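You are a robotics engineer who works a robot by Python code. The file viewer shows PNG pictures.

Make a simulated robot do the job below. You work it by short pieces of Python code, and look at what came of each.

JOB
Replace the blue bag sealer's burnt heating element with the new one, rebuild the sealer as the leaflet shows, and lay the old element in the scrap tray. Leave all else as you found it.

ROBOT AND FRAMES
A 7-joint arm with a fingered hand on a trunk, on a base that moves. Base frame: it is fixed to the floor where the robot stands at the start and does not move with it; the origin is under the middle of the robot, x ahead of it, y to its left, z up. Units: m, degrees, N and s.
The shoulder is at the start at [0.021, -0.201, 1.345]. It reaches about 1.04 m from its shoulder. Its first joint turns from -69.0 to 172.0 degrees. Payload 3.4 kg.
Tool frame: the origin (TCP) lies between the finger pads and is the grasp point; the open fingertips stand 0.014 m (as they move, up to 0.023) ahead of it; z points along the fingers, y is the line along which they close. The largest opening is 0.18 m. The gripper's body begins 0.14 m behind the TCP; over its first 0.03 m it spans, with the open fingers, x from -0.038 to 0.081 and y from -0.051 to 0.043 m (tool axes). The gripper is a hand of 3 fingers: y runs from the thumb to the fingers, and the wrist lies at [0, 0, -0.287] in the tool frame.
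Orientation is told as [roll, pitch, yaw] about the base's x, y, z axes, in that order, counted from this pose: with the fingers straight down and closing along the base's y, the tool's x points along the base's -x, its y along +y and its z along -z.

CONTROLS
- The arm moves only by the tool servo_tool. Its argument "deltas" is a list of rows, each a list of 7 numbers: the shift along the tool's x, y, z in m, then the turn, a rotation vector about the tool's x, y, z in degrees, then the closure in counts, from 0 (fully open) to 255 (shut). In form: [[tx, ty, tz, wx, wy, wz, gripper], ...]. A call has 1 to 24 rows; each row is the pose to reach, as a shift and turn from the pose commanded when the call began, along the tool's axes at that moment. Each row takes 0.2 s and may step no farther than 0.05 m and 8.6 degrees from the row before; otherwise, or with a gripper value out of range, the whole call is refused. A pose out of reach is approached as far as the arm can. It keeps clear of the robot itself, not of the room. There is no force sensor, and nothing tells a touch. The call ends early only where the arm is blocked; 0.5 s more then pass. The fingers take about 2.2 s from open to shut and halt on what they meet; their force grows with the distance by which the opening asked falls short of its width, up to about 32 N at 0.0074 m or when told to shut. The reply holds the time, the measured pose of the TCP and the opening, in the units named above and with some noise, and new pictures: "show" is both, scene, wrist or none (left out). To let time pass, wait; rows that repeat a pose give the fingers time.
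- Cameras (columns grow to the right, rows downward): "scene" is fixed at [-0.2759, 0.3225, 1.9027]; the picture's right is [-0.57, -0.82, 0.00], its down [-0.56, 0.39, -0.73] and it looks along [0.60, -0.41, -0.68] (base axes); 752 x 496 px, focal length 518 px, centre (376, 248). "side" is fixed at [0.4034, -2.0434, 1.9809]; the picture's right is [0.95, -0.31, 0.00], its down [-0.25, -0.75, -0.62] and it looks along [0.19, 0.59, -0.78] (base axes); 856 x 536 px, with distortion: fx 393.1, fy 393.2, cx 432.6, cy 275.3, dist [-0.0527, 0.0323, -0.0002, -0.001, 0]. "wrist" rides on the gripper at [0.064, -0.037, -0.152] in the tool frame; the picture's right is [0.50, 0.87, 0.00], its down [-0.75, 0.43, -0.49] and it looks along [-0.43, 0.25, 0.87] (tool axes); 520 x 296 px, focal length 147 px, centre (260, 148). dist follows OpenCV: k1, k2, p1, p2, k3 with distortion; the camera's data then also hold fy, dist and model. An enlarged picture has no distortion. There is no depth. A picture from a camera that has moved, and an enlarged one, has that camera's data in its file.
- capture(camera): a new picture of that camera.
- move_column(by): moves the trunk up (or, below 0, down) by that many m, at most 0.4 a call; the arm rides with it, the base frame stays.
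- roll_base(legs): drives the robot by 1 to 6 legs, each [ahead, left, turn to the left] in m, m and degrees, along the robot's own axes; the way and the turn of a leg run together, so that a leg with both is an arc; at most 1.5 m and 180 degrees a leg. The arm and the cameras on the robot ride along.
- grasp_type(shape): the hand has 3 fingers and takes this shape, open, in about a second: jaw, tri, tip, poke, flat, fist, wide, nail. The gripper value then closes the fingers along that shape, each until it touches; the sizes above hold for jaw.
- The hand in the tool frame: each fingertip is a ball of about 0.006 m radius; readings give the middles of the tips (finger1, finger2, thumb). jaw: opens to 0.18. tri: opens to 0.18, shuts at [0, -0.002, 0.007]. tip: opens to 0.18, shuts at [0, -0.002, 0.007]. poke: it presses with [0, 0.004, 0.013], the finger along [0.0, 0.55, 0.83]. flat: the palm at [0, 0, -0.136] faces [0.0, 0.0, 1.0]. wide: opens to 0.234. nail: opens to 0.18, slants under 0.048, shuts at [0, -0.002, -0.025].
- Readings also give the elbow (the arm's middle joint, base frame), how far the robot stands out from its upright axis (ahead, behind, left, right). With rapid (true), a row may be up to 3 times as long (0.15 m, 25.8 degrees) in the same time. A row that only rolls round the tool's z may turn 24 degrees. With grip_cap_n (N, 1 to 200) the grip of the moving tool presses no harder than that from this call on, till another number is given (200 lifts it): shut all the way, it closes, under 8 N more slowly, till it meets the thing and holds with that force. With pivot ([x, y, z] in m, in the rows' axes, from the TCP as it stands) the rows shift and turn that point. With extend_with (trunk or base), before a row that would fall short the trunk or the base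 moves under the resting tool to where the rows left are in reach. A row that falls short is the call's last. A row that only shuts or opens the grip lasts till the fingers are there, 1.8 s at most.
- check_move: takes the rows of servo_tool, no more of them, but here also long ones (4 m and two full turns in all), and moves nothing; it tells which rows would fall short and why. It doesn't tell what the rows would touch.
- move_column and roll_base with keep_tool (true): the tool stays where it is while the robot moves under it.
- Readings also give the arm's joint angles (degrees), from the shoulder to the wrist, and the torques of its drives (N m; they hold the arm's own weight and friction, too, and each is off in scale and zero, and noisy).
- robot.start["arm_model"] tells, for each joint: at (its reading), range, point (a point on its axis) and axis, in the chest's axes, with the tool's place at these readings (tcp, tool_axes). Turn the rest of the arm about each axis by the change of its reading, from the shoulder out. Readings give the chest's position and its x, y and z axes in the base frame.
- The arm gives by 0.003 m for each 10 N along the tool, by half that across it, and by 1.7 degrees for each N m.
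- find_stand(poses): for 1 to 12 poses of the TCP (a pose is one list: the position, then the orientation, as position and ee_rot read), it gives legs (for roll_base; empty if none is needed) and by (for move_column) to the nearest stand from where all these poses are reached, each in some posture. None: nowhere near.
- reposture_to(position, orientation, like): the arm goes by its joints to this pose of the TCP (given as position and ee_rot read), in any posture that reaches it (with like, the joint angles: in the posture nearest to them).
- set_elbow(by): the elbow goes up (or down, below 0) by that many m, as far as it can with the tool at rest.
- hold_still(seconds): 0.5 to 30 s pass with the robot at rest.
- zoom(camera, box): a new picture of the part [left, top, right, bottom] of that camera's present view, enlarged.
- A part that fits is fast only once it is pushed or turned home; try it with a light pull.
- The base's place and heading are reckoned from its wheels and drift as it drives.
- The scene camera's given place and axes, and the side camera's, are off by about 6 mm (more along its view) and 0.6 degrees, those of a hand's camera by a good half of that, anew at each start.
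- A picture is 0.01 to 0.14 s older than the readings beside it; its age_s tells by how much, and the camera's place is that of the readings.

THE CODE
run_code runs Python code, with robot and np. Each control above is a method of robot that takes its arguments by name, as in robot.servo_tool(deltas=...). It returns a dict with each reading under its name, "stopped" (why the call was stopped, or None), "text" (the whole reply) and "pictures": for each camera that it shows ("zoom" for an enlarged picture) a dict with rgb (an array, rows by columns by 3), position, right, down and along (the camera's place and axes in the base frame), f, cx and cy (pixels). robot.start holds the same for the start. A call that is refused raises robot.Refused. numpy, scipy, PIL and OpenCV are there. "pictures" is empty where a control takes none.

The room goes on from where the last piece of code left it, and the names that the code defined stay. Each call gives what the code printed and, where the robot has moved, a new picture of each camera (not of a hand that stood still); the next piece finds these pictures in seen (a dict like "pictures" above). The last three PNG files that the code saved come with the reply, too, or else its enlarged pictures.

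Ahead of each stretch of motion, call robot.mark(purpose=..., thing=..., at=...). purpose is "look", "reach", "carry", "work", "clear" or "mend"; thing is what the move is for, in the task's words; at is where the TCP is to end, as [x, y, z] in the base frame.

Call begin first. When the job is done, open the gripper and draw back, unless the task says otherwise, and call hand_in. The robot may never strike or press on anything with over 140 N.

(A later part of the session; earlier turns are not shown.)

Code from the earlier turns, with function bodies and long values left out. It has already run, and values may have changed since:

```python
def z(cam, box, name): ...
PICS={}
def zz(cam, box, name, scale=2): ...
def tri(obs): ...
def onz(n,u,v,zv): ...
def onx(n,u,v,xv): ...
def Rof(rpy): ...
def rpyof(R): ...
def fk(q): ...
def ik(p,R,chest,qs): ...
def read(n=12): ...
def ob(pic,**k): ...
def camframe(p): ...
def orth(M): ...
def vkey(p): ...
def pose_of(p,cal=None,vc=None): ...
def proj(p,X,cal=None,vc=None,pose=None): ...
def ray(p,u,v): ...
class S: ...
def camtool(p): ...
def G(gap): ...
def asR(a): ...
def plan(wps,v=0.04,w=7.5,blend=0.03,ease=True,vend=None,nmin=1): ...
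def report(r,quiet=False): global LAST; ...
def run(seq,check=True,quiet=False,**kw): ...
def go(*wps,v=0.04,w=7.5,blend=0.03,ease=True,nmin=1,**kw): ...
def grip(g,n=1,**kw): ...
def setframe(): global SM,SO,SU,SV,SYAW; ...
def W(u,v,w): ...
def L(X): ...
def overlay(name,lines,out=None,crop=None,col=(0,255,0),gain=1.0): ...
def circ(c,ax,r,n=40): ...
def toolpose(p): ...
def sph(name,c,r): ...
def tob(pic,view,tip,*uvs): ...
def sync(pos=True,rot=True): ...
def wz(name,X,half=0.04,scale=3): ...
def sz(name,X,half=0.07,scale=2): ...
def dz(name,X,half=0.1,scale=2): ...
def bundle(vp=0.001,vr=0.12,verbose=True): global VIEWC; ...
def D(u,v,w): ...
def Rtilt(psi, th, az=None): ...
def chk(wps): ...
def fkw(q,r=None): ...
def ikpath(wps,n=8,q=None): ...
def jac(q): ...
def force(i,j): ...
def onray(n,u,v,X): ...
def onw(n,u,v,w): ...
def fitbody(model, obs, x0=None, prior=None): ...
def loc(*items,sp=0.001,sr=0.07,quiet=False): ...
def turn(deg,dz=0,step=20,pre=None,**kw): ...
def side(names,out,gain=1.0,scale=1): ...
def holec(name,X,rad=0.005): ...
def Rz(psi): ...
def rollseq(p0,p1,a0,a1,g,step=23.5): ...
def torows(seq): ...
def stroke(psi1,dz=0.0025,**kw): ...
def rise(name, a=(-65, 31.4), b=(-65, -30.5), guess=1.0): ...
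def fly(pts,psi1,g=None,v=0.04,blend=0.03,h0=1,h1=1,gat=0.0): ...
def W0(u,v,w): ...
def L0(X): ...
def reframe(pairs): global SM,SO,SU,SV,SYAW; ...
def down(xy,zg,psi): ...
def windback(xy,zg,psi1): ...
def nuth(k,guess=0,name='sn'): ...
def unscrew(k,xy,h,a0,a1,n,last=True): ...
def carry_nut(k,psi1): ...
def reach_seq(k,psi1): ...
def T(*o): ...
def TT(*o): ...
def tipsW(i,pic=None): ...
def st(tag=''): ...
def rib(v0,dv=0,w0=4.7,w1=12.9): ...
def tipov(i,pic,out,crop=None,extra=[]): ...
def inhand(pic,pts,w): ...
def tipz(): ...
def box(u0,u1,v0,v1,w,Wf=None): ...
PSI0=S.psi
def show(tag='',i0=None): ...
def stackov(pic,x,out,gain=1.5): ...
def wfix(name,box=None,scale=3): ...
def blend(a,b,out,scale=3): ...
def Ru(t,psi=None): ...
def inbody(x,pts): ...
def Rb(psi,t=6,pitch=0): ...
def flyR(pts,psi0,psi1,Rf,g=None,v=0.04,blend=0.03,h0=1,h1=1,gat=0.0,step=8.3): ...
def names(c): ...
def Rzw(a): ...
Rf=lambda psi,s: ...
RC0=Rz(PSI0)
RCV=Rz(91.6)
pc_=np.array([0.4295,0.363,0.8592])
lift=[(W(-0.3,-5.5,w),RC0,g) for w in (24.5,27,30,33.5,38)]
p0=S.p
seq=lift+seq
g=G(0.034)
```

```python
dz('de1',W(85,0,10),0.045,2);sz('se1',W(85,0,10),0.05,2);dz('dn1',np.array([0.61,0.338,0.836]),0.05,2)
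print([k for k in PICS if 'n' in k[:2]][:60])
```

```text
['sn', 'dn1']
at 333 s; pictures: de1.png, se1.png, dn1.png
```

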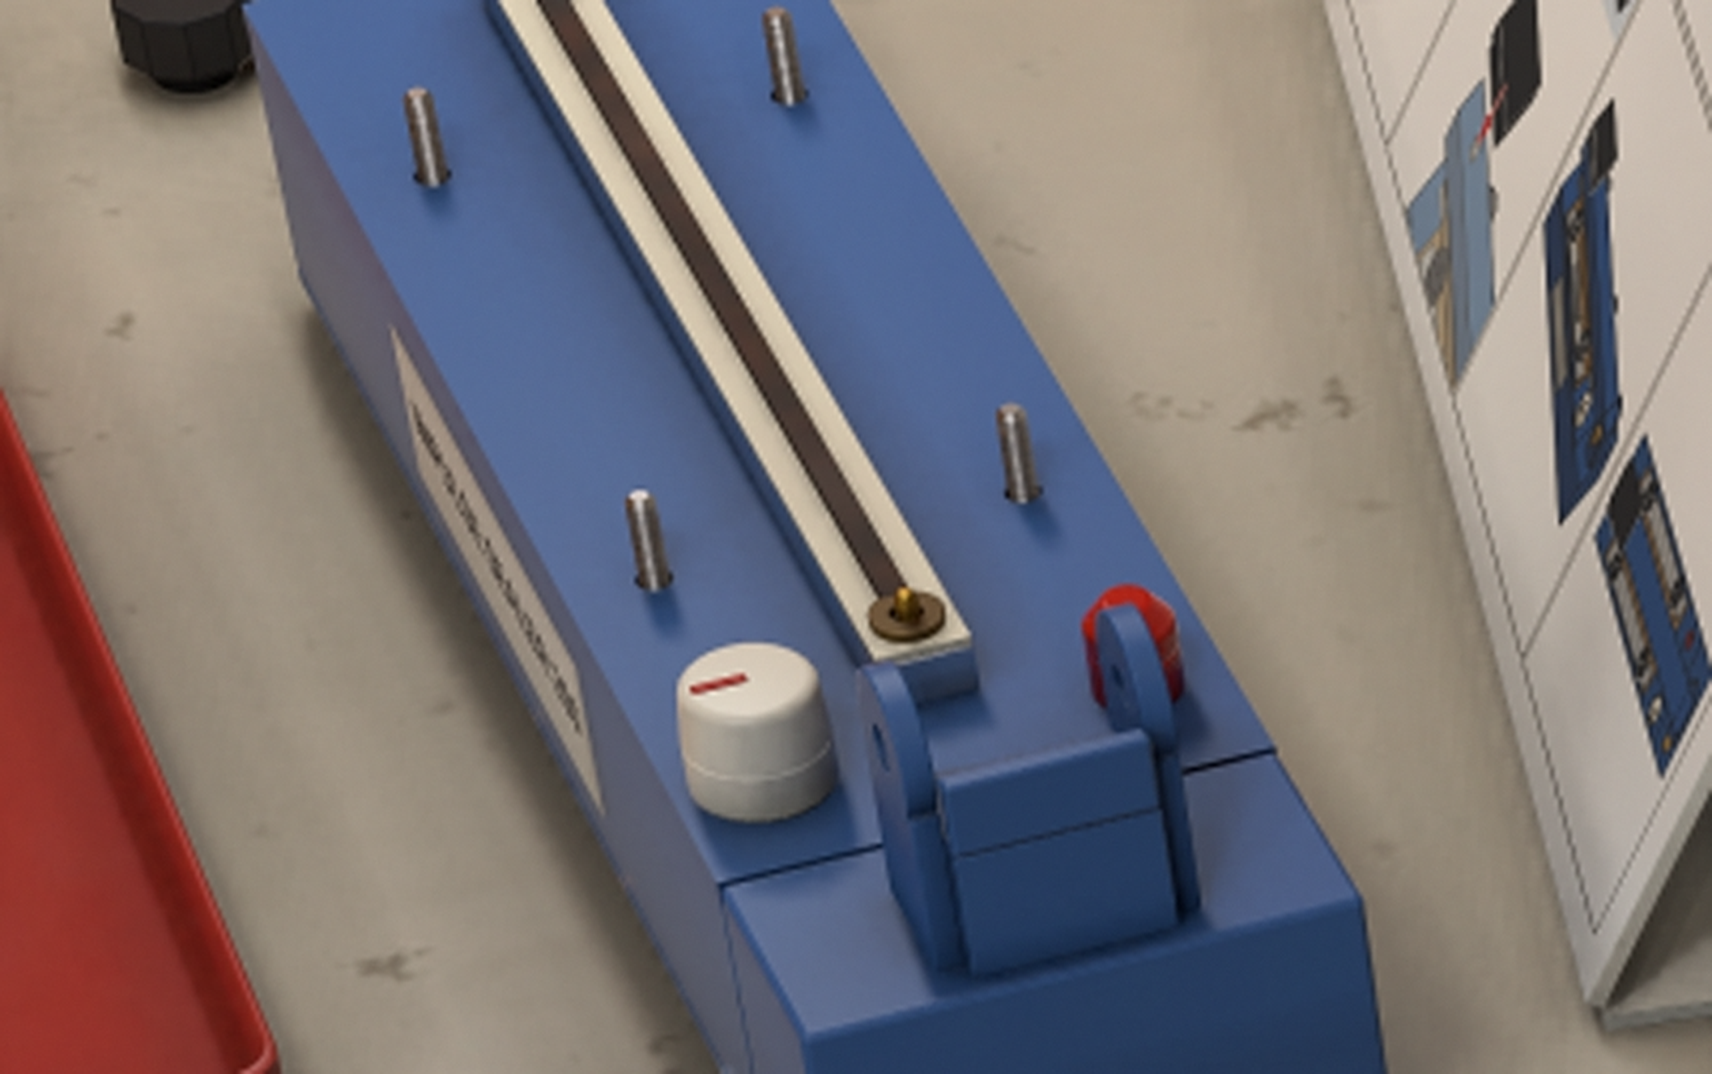

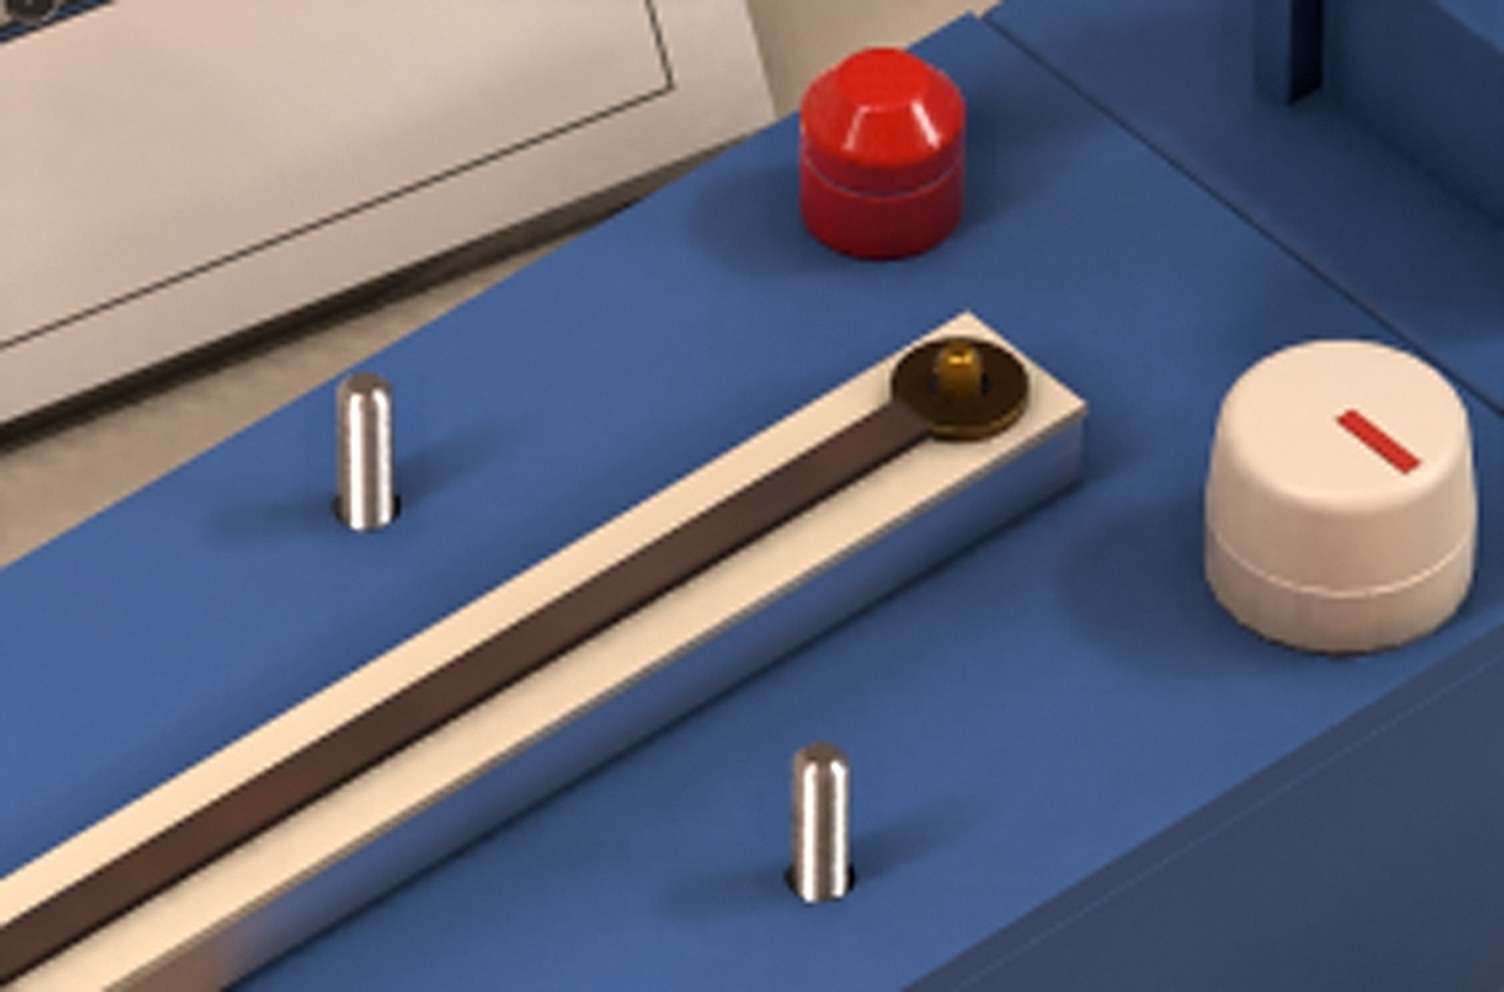

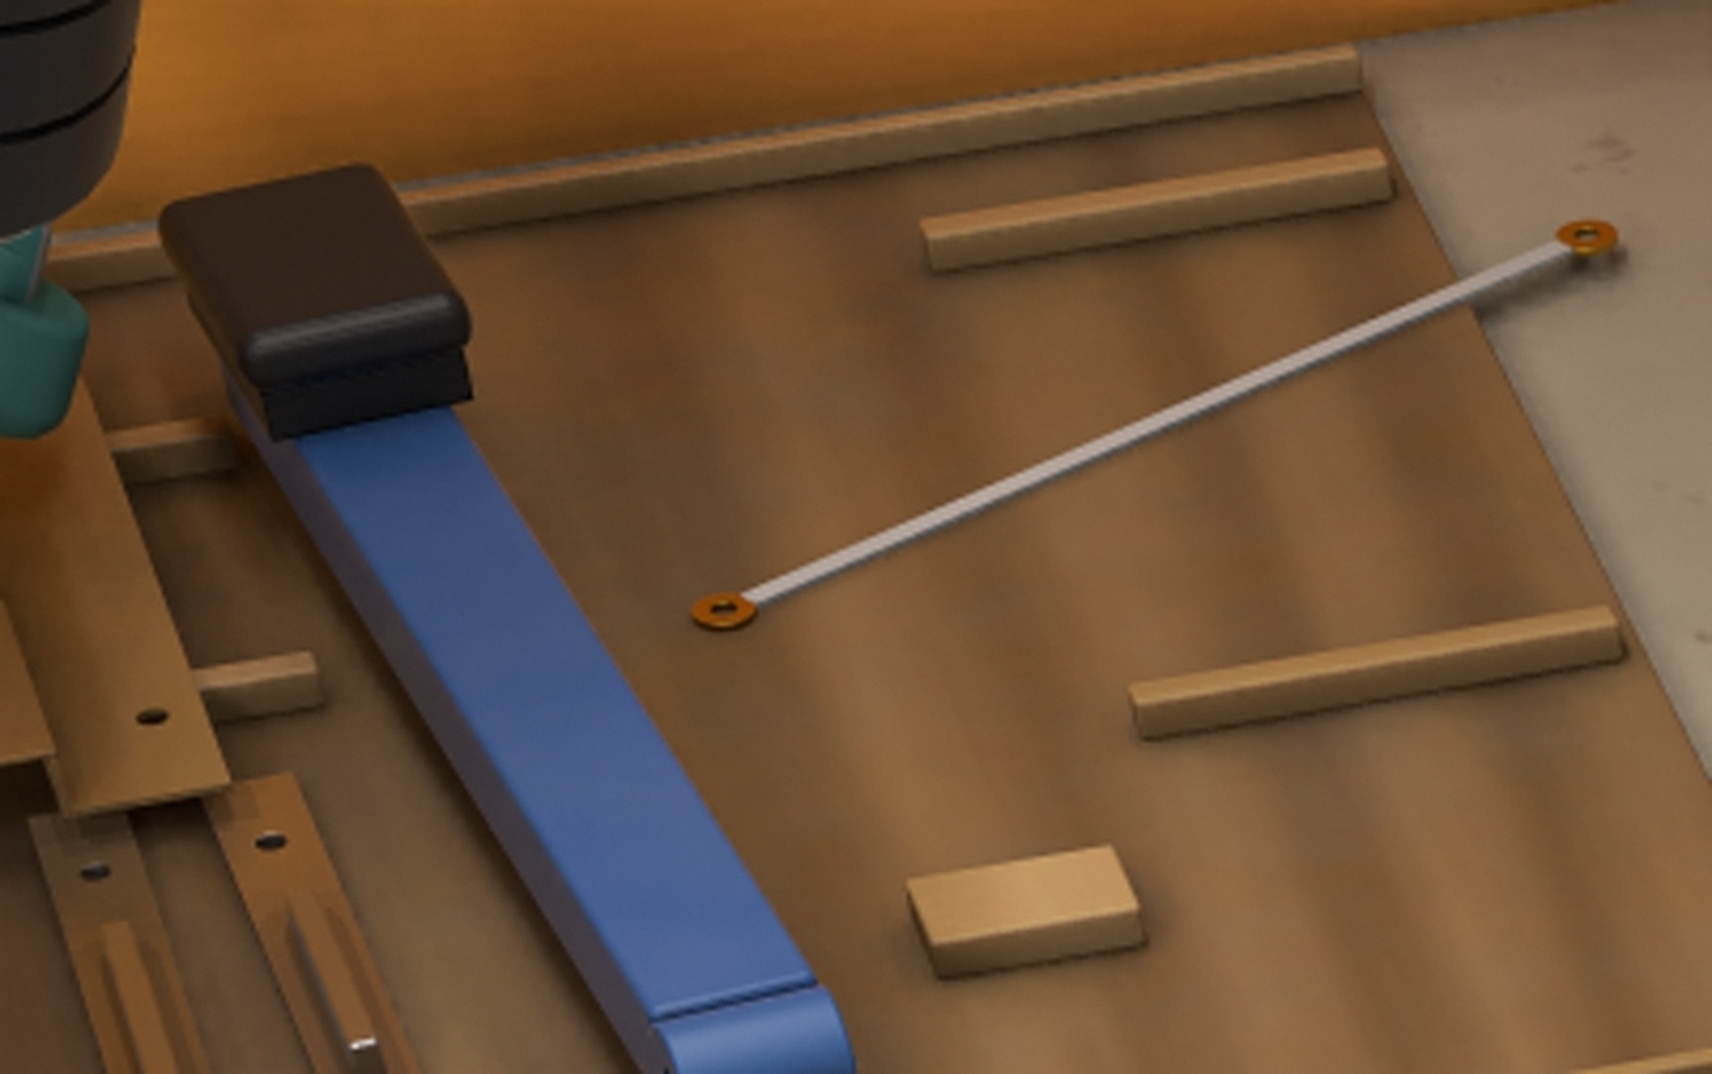

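```python
print(list(PICS.keys())[-150:])
for i,e in enumerate(S.log):
    t=np.array(e[8])*1000
    if t[:,2].min()<-5: print(i,L(e[0]).round(1),rpyof(e[1]).round(1),L(e[4]).round(1),t.round(1).tolist())
import os
```

```text
['d5', 'w5b', 'w5c', 'w6', 's6', 'w7', 's7', 'w8', 's8', 'd8', 'w9', 'd9', 'w9b', 'w9c', 'w10', 'w11', 'w12', 's12', 'w12b', 'w13', 's13', 's14', 'd14', 'w14', 'w15', 's15', 's15b', 's16', 'd16', 's17', 'd17', 's18', 'd18', 's19', 'd19', 's20', 'd20', 'w20a', 'w20b', 'w21', 's21', 'w22', 's22', 'w23', 's23', 'w30', 's30', 'd30', 'w31', 's31', 'w32', 's32', 'w33', 's33', 'w34', 's34', 's35', 'w35', 's35b', 'd35', 'w36', 's36', 'd36', 's36b', 's36c', 'd36b', 'w37', 's37', 's37b', 'sn', 's38', 'w38', 'w39', 's40', 's41', 'w41', 'w42', 's43', 'w43', 's43b', 'w44', 'd44', 's45', 'd45', 'w45', 's46a', 's46b', 'd46', 'w47', 's47', 'd47', 'w48', 's48', 'd48', 'w49', 's49', 'd49', 'w50', 'w51', 's51', 'd51', 'w52', 's52', 'd52', 'w53', 'd53', 'w54', 's54', 'd54', 'w55', 'w56', 'd56', 'w57', 'w1', 's1', 'wa', 'sa', 'wb', 'sb', 'wfb', 'dfb', 'wbb1', 'dbb1', 'sbb1', 'wbb2', 'dbb2', 'sbb2', 'wbb3', 'dbb3', 'sbb3', 'wbb4', 'dbb4', 'wbb5', 'dbb5', 'sbb5', 'wc1', 'dc1', 'sc1', 'wc2', 'dc2', 'sc2', 'wc3', 'dc3', 'sc3', 'wc4', 'dc4', 'de0', 'de1', 'se1', 'dn1']
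73 [  0.  -34.5  50. ] [ 0.   0.  95.6] [  0.7 -33.9  49.8] [[14.8, 8.2, -25.0], [-15.3, 9.2, -24.2], [-0.5, -16.4, -25.1]]
at 333 s; pictures: none, as the robot has not moved
```

```python
for k in ['w41','w42','w43','w44','w45','w47','w48','w49']:
    tp,tR=toolpose(PICS[k]);print(k,L(tp).round(1))
import glob
fs=sorted(glob.glob('*.png'),key=os.path.getmtime)
i=[n for n,f in enumerate(fs) if f.startswith('s43')][0];print(fs[i:i+30])
```

```text
w41 [ 64.6 -29.4  29.1]
w42 [ 65.5 -29.2  28.1]
w43 [63.8 31.7 30. ]
w44 [64.1 29.2 26.6]
w45 [-220.8  -90.2  -37.1]
w47 [  0.2 -35.   18.7]
w48 [ -1.1 -34.1  21.4]
w49 [  0.7 -33.9  49.8]
['s43.png', 'w43.png', 's43b.png', 'w44.png', 'sn.png', 'd44.png', 's45.png', 'd45.png', 'w45.png', 's46a.png', 's46b.png', 'd46.png', 'w47.png', 's47.png', 'd47.png', 'w48.png', 's48.png', 'd48.png', 'w49.png', 's49.png', 'd49.png', 'w50.png', 'w51.png', 's51.png', 'd51.png', 'w52.png', 's52.png', 'd52.png', 'w53.png', 'd53.png']
at 333 s; pictures: none, as the robot has not moved
```

View /workdir/runs/start0/s49.png

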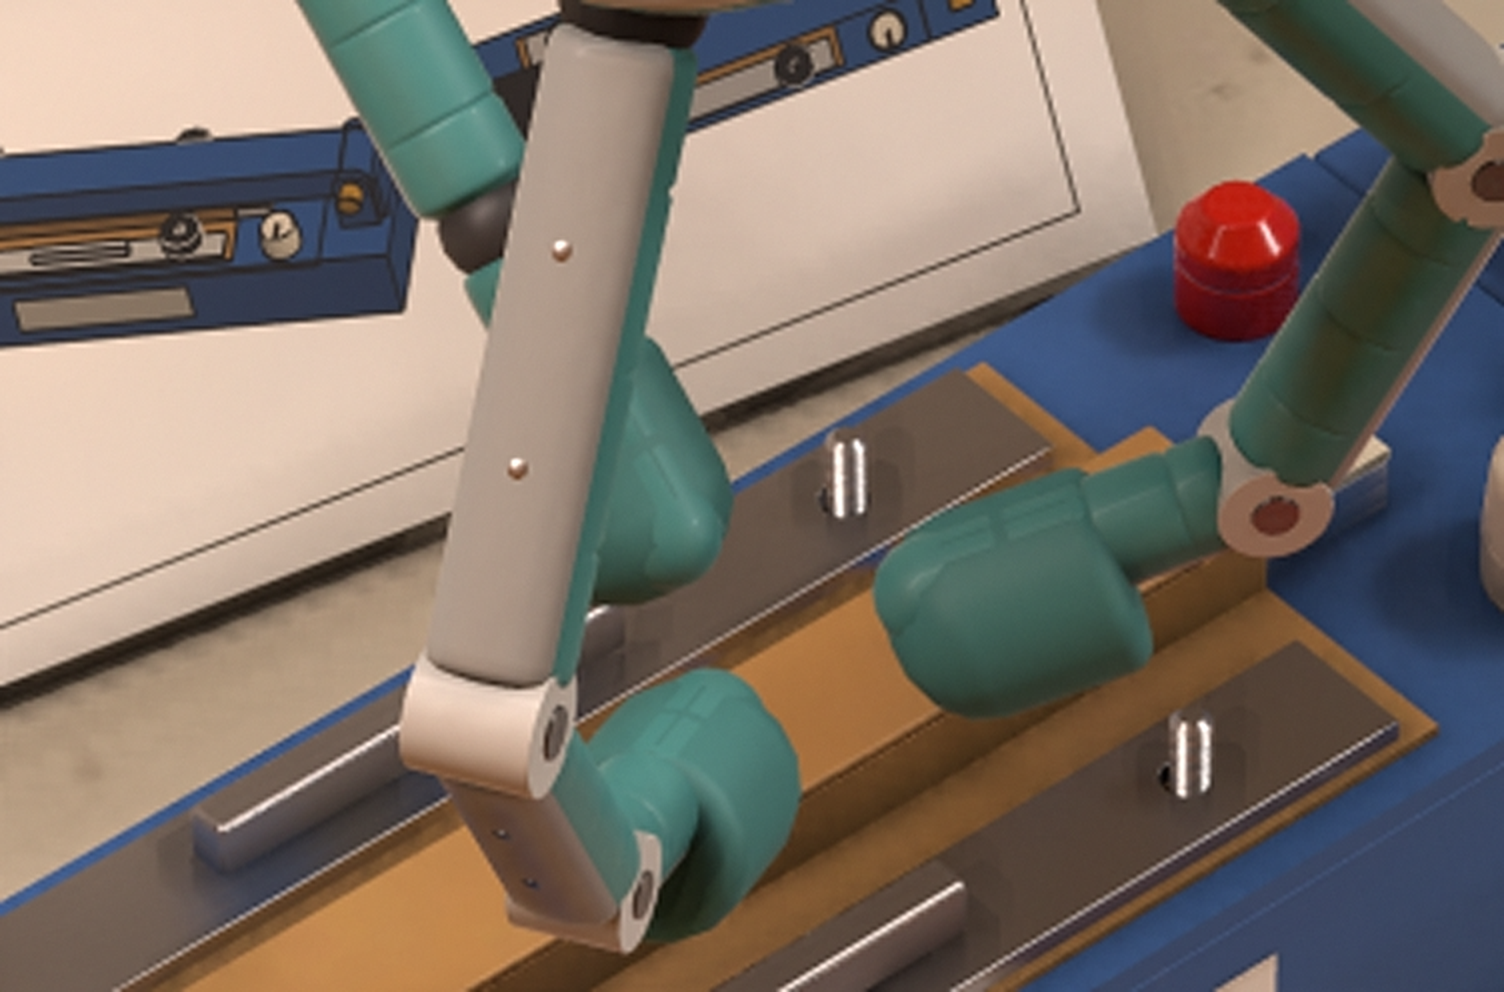

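View /workdir/runs/start0/d49.png

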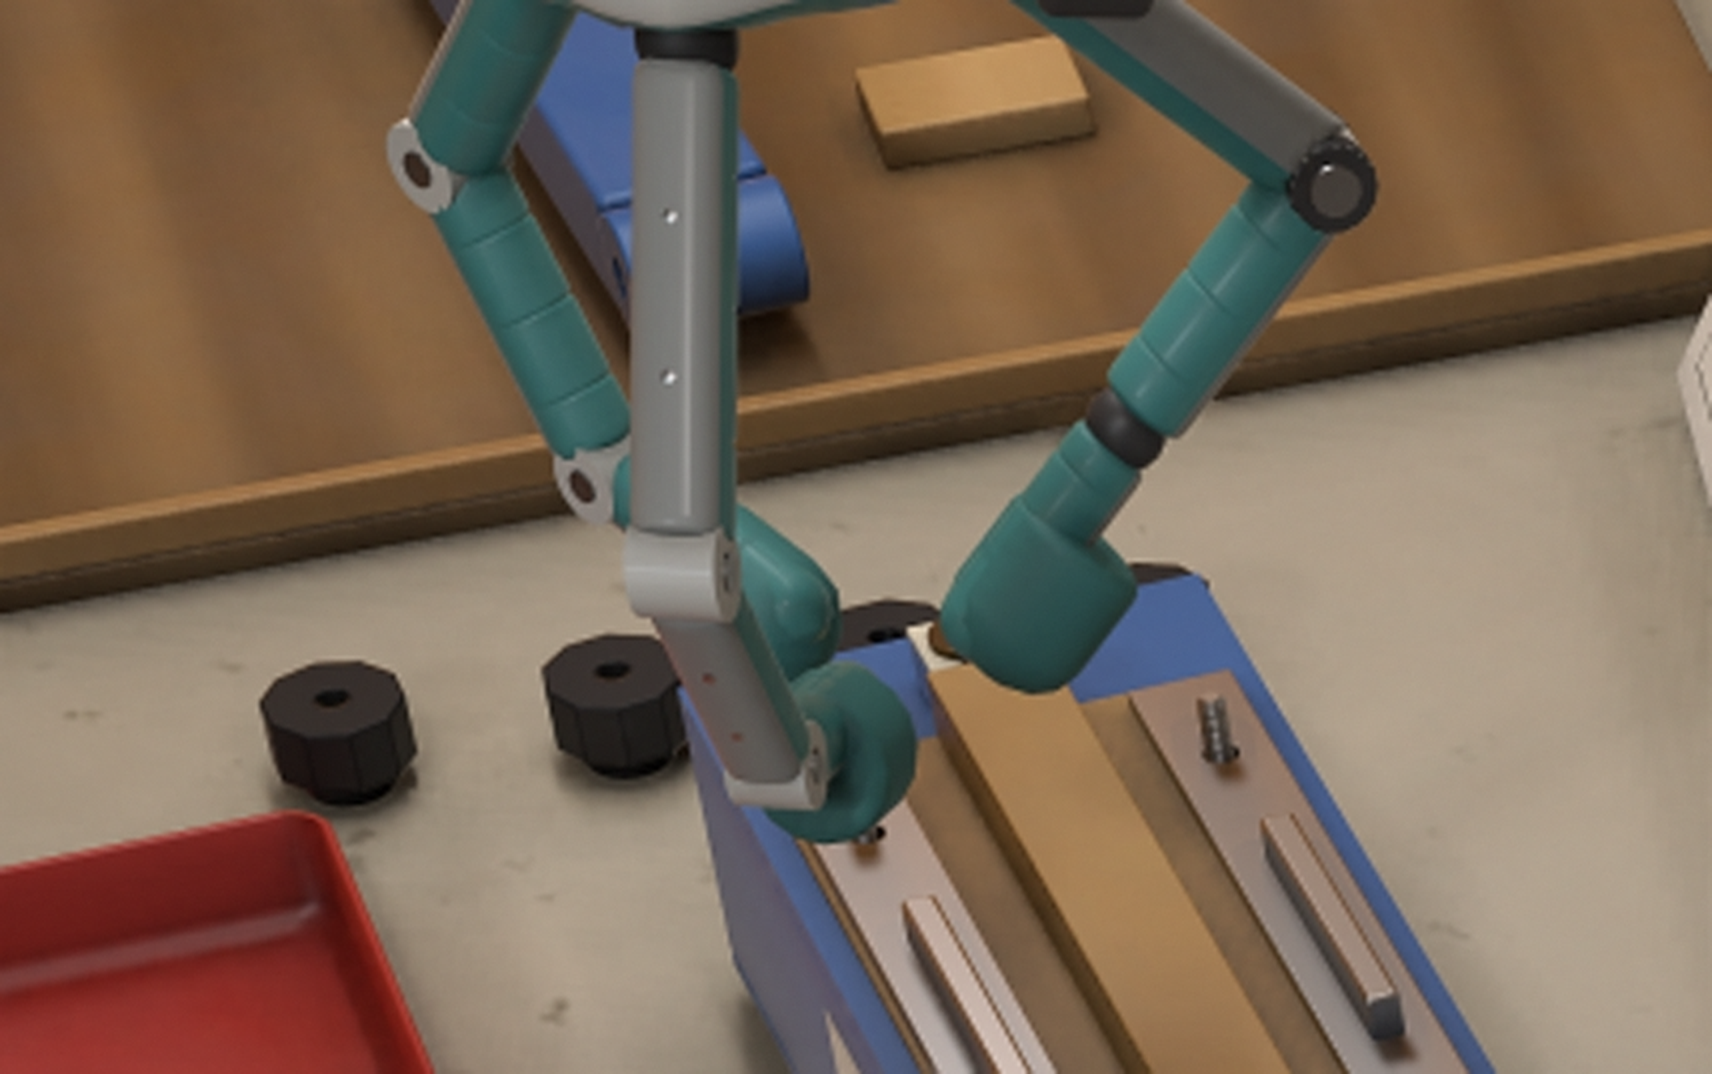

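View /workdir/runs/start0/w49.png

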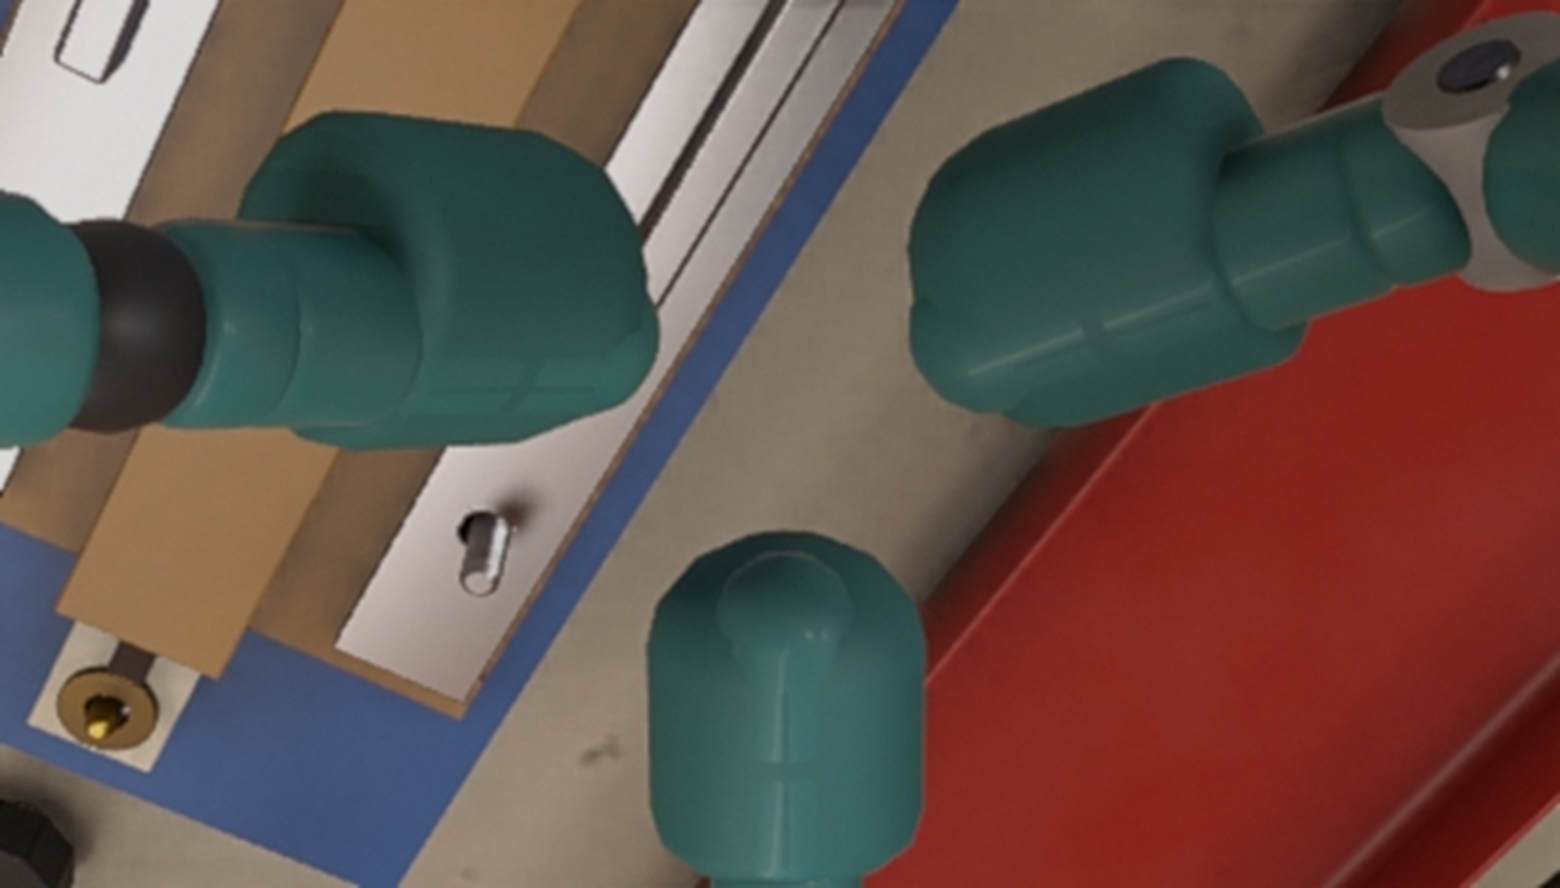

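```python
print('strip edges',onw('se1',400,701,11.3),onw('se1',450,716,11.3),'eyelets',onw('de0',680,215,11.3),onw('de0',1063,880,11.3))
def nailpose(vth,wth,r,t,u=0):
    R=Ru(t);return W(u,vth,wth)-R@np.array([0,-r,-25])/1000,R
pN,RN=nailpose(6.3,9.8+8+9,12.25,6);print(L(pN))
robot.mark(purpose='reach',thing='burnt heating element',at=[float(x) for x in (pN-[0,0,0.011]).round(4)])
go((np.array([0.44,0.325,0.945]),None,G(0.08)),v=0.03,quiet=True)
r=robot.grasp_type(shape='nail');S.g=0;print(r['fingertips'],r['stopped'])
g=G(0.0125)
seq=plan([(np.array([0.52,0.03,0.955]),Ru(2,93.5),g),(pN+[-0.003,0.02,0.055],RN,g),(pN,RN,g)],v=[0.04,0.04,0.018],blend=0.04)
seq=[(p,R,g) for p,R,_ in seq];print(len(seq))
run(seq,quiet=True,grip_cap_n=5);S.psi=PSI0
I0=len(S.log)-1;show('above');st()
wz('we1',W(0,0,14),0.06,3);dz('de2',W(0,0,20),0.11,2);sz('se2',W(0,0,20),0.07,2)
```

```text
strip edges [44.0827  1.3043 11.3   ] [46.2081 -2.961  11.3   ] eyelets [-107.9219   -1.0662   11.3   ] [107.9109  -0.017   11.3   ]
[-0.     -3.2697  0.6565]
[[0.0832, 0.0479, 0.0063], [-0.0828, 0.0478, 0.0067], [0.0005, -0.0958, 0.0078]] None
21
above t 340.2 cmd [-0.  -3.3  0.7] read [-1.4 -3.3  0.6] cam [ 1.3 -3.7  0.4] [[11.4, 6.4, -24.5], [-10.6, 7.0, -25.5], [0.4, -12.5, -25.6]] [0. 0. 0.] 0.0137
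     TCP [ 1.3 -3.7  0.4] tipsW [[12.8, -12.4, 24.2], [-9.2, -13.2, 25.2], [1.7, 6.2, 27.1]]
at 340 s; pictures: scene, wrist, side, we1.png, de2.png, se2.png
```

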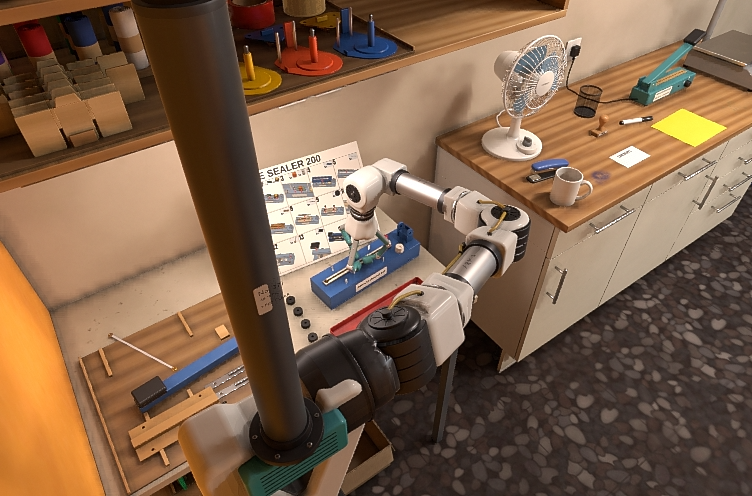

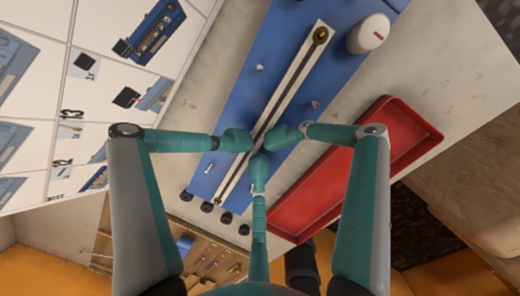

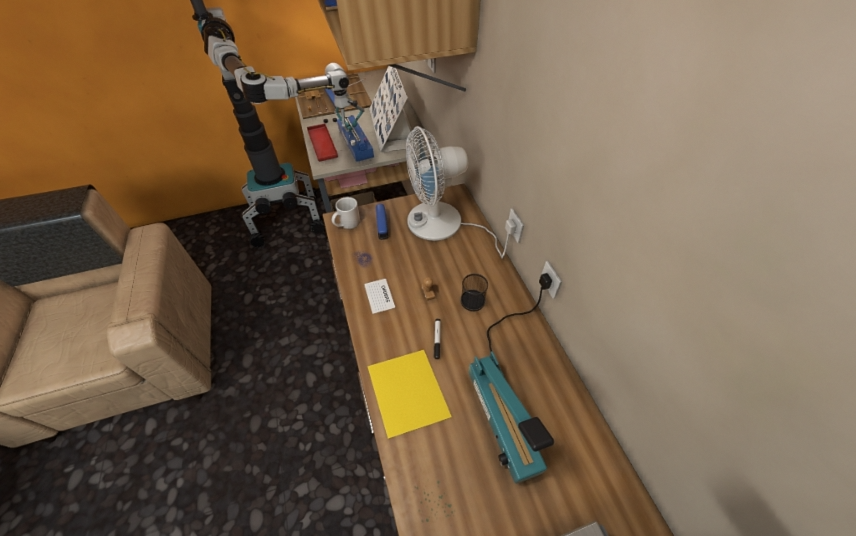

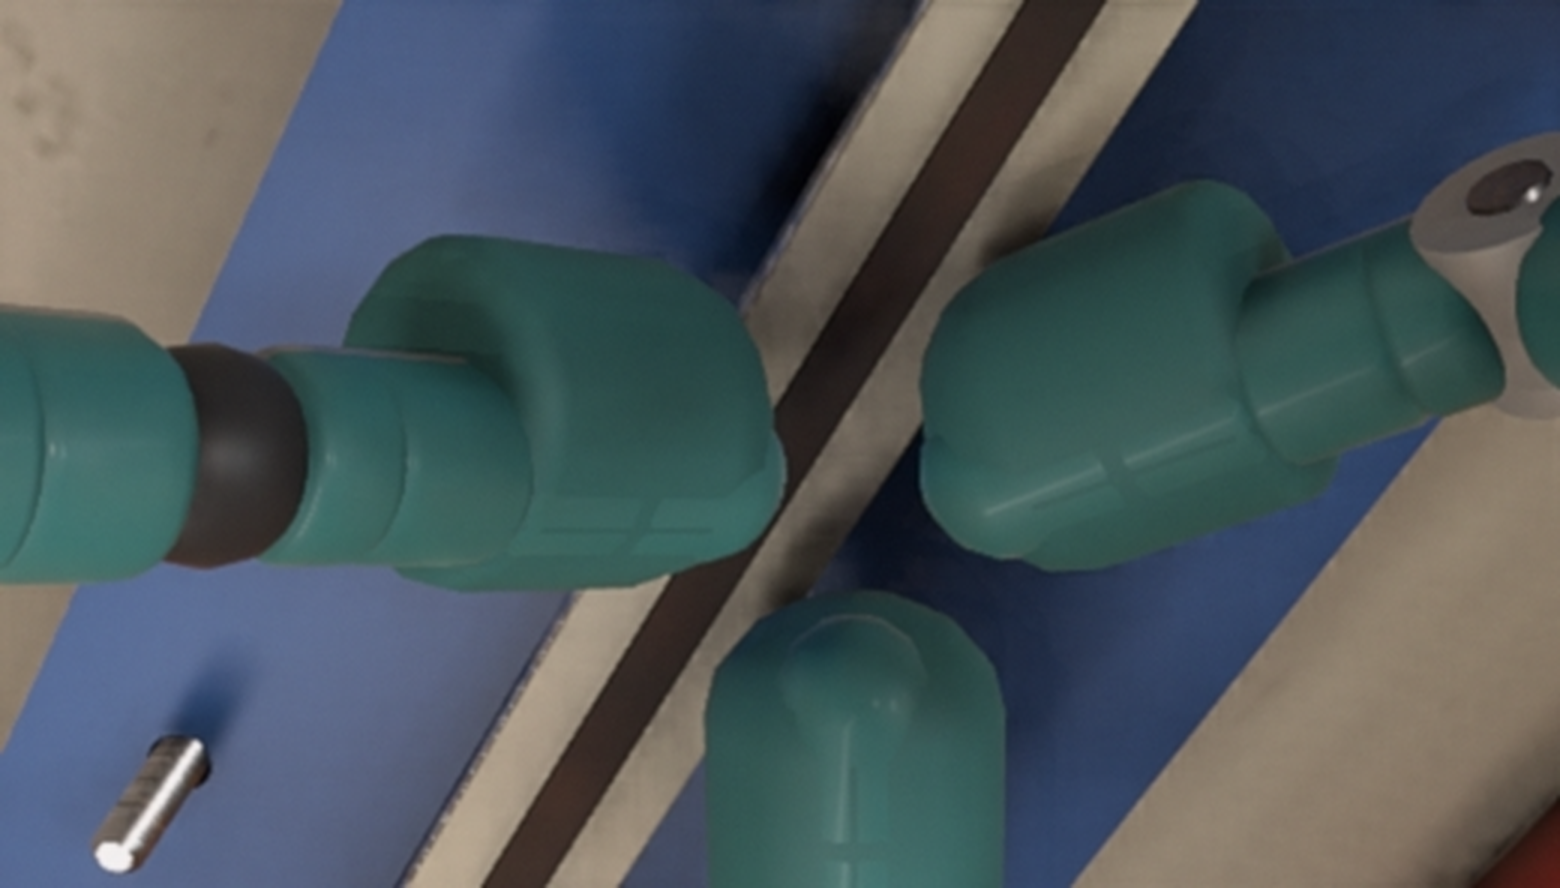

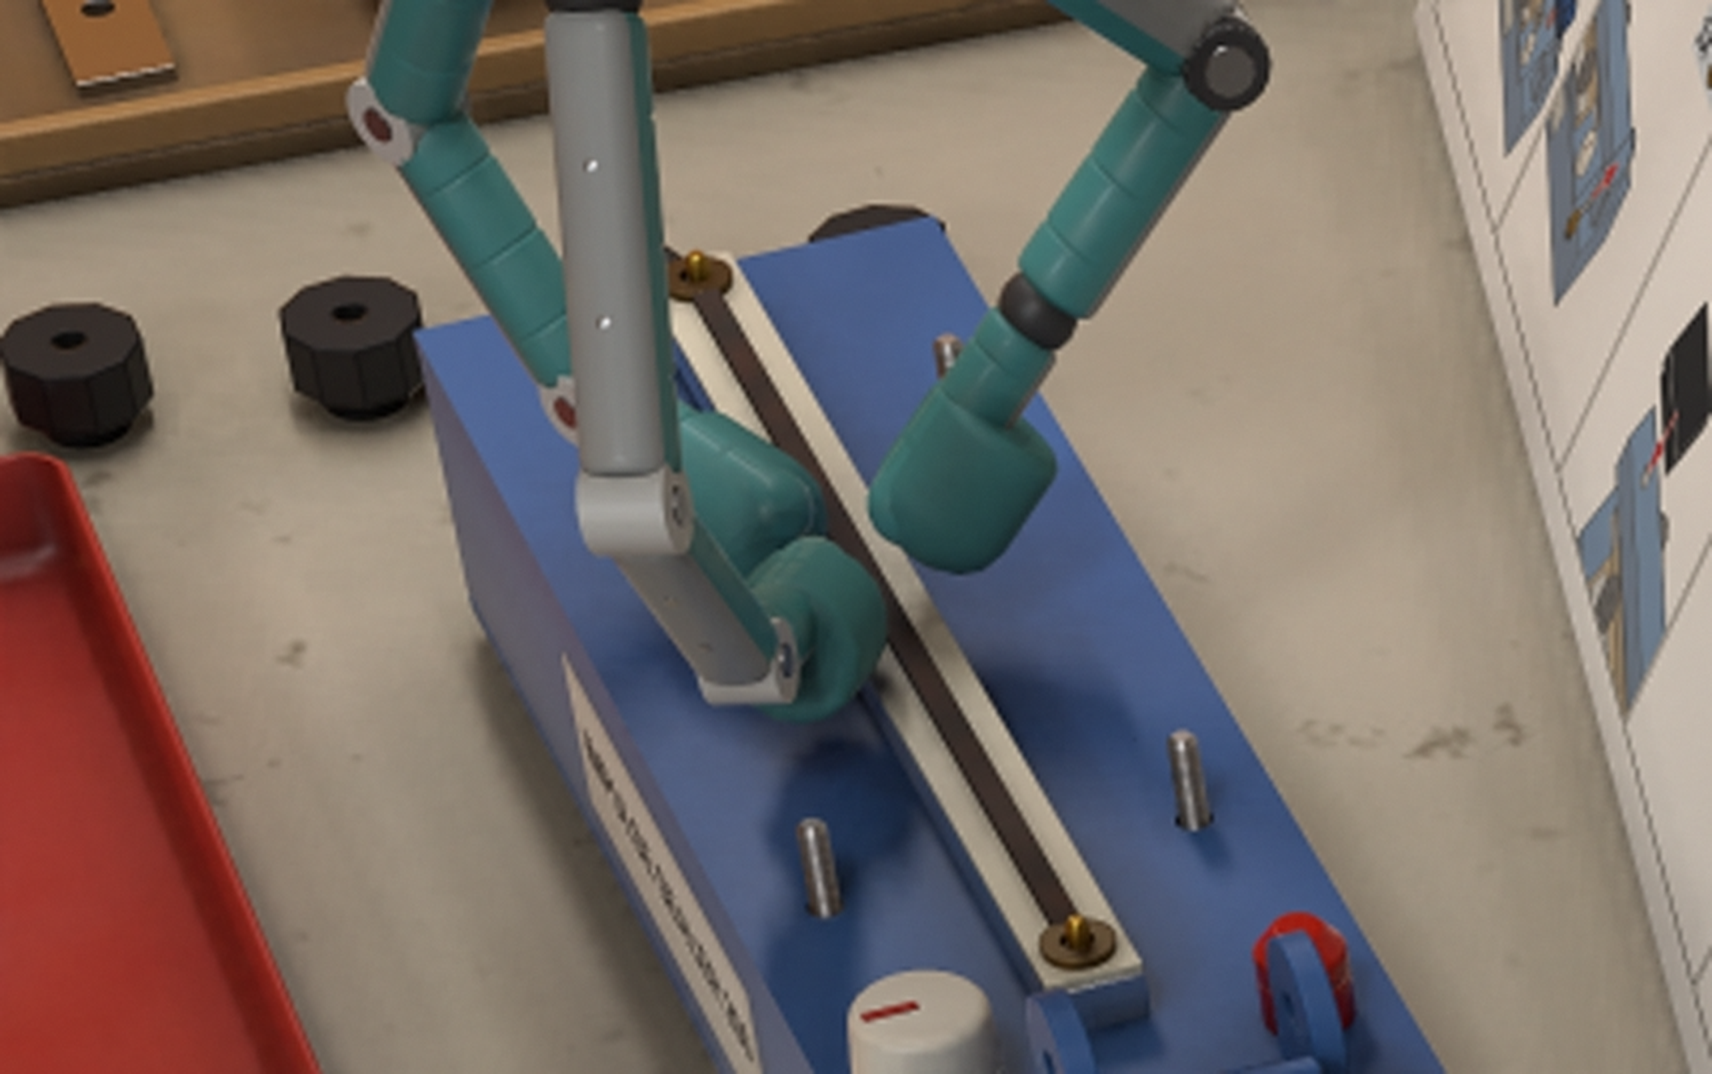

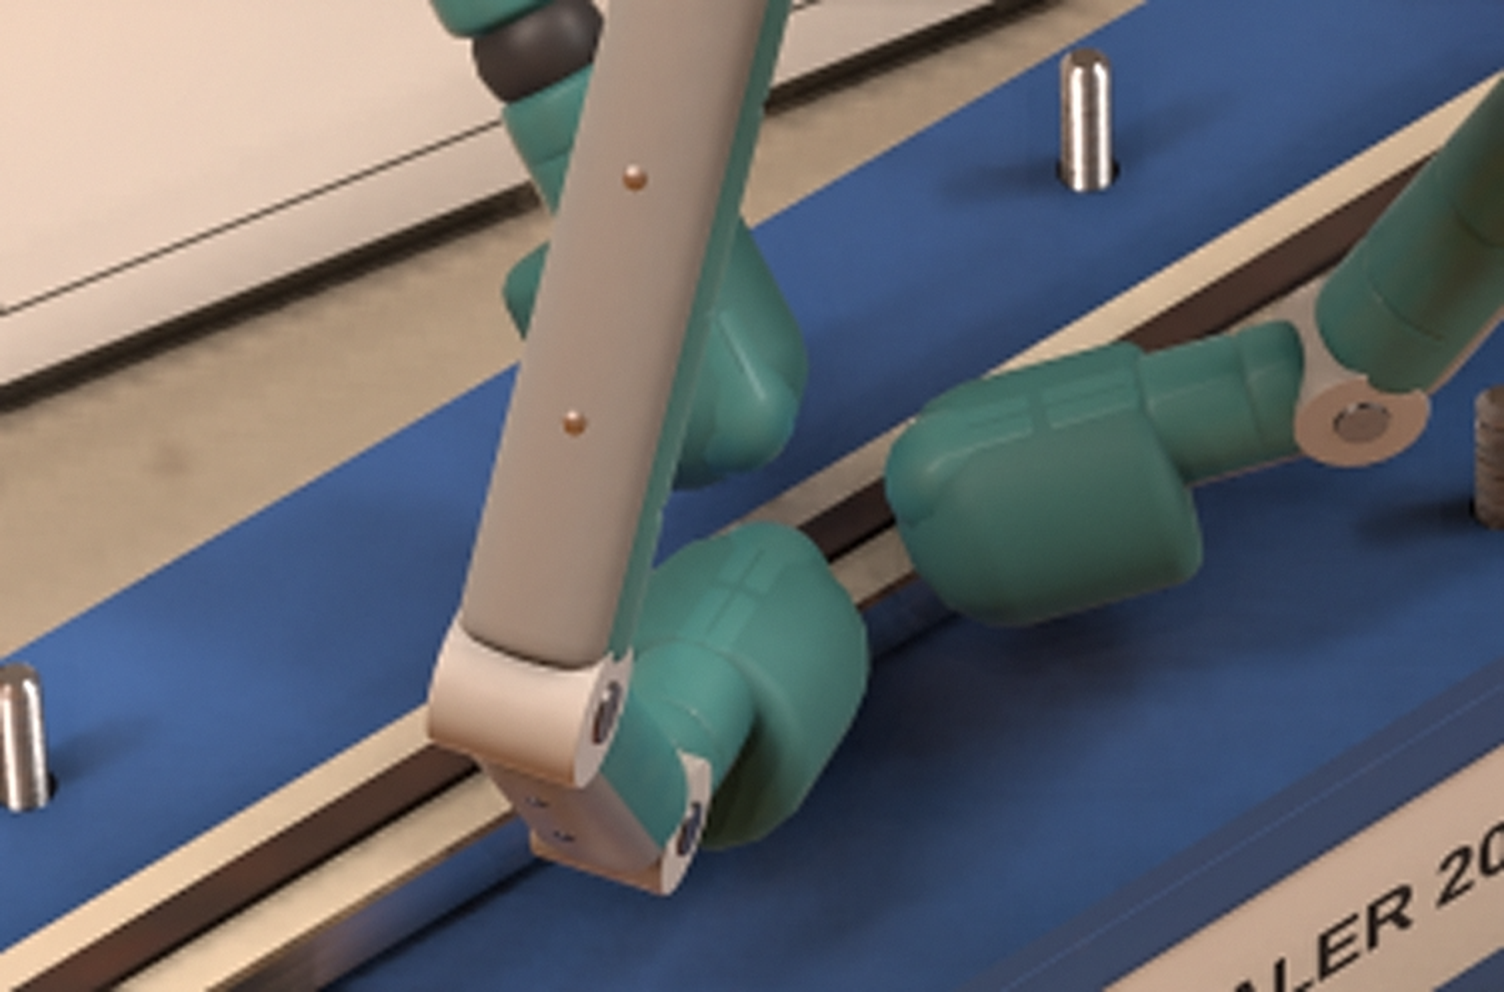

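```python
tw=tipsW(-1,'we1')
for p in ('we1','de2','se2'):
    overlay(p,[sph(p,t,0.006) for t in tw]+tw+[box(-116,116,-8,8,9.8),box(-100,100,-2.5,2.5,11.3)],p+'_o',gain=1.5)
print([L(t).round(1) for t in tw])
print('strip',[onw('we1',u,v,11.3).round(1) for u,v in [(1024,0),(1106,0),(481,888),(545,888)]])
print('mica',[onw('we1',u,v,9.8).round(1) for u,v in [(933,0),(1197,0),(407,888),(620,888)]])
```

```text
[array([ 12.8, -12.4,  24.2]), array([ -9.2, -13.2,  25.2]), array([ 1.7,  6.2, 27.1])]
strip [array([38.2,  2.4, 11.3]), array([41.2, -2.5, 11.3]), array([-53.3,   2. ,  11.3]), array([-50. ,  -2.8,  11.3])]
mica [array([34.6,  7.8,  9.8]), array([44.2, -8.1,  9.8]), array([-58.3,   7.5,   9.8]), array([-47.5,  -8.7,   9.8])]
at 340 s; pictures: we1_o.png, de2_o.png, se2_o.png
```

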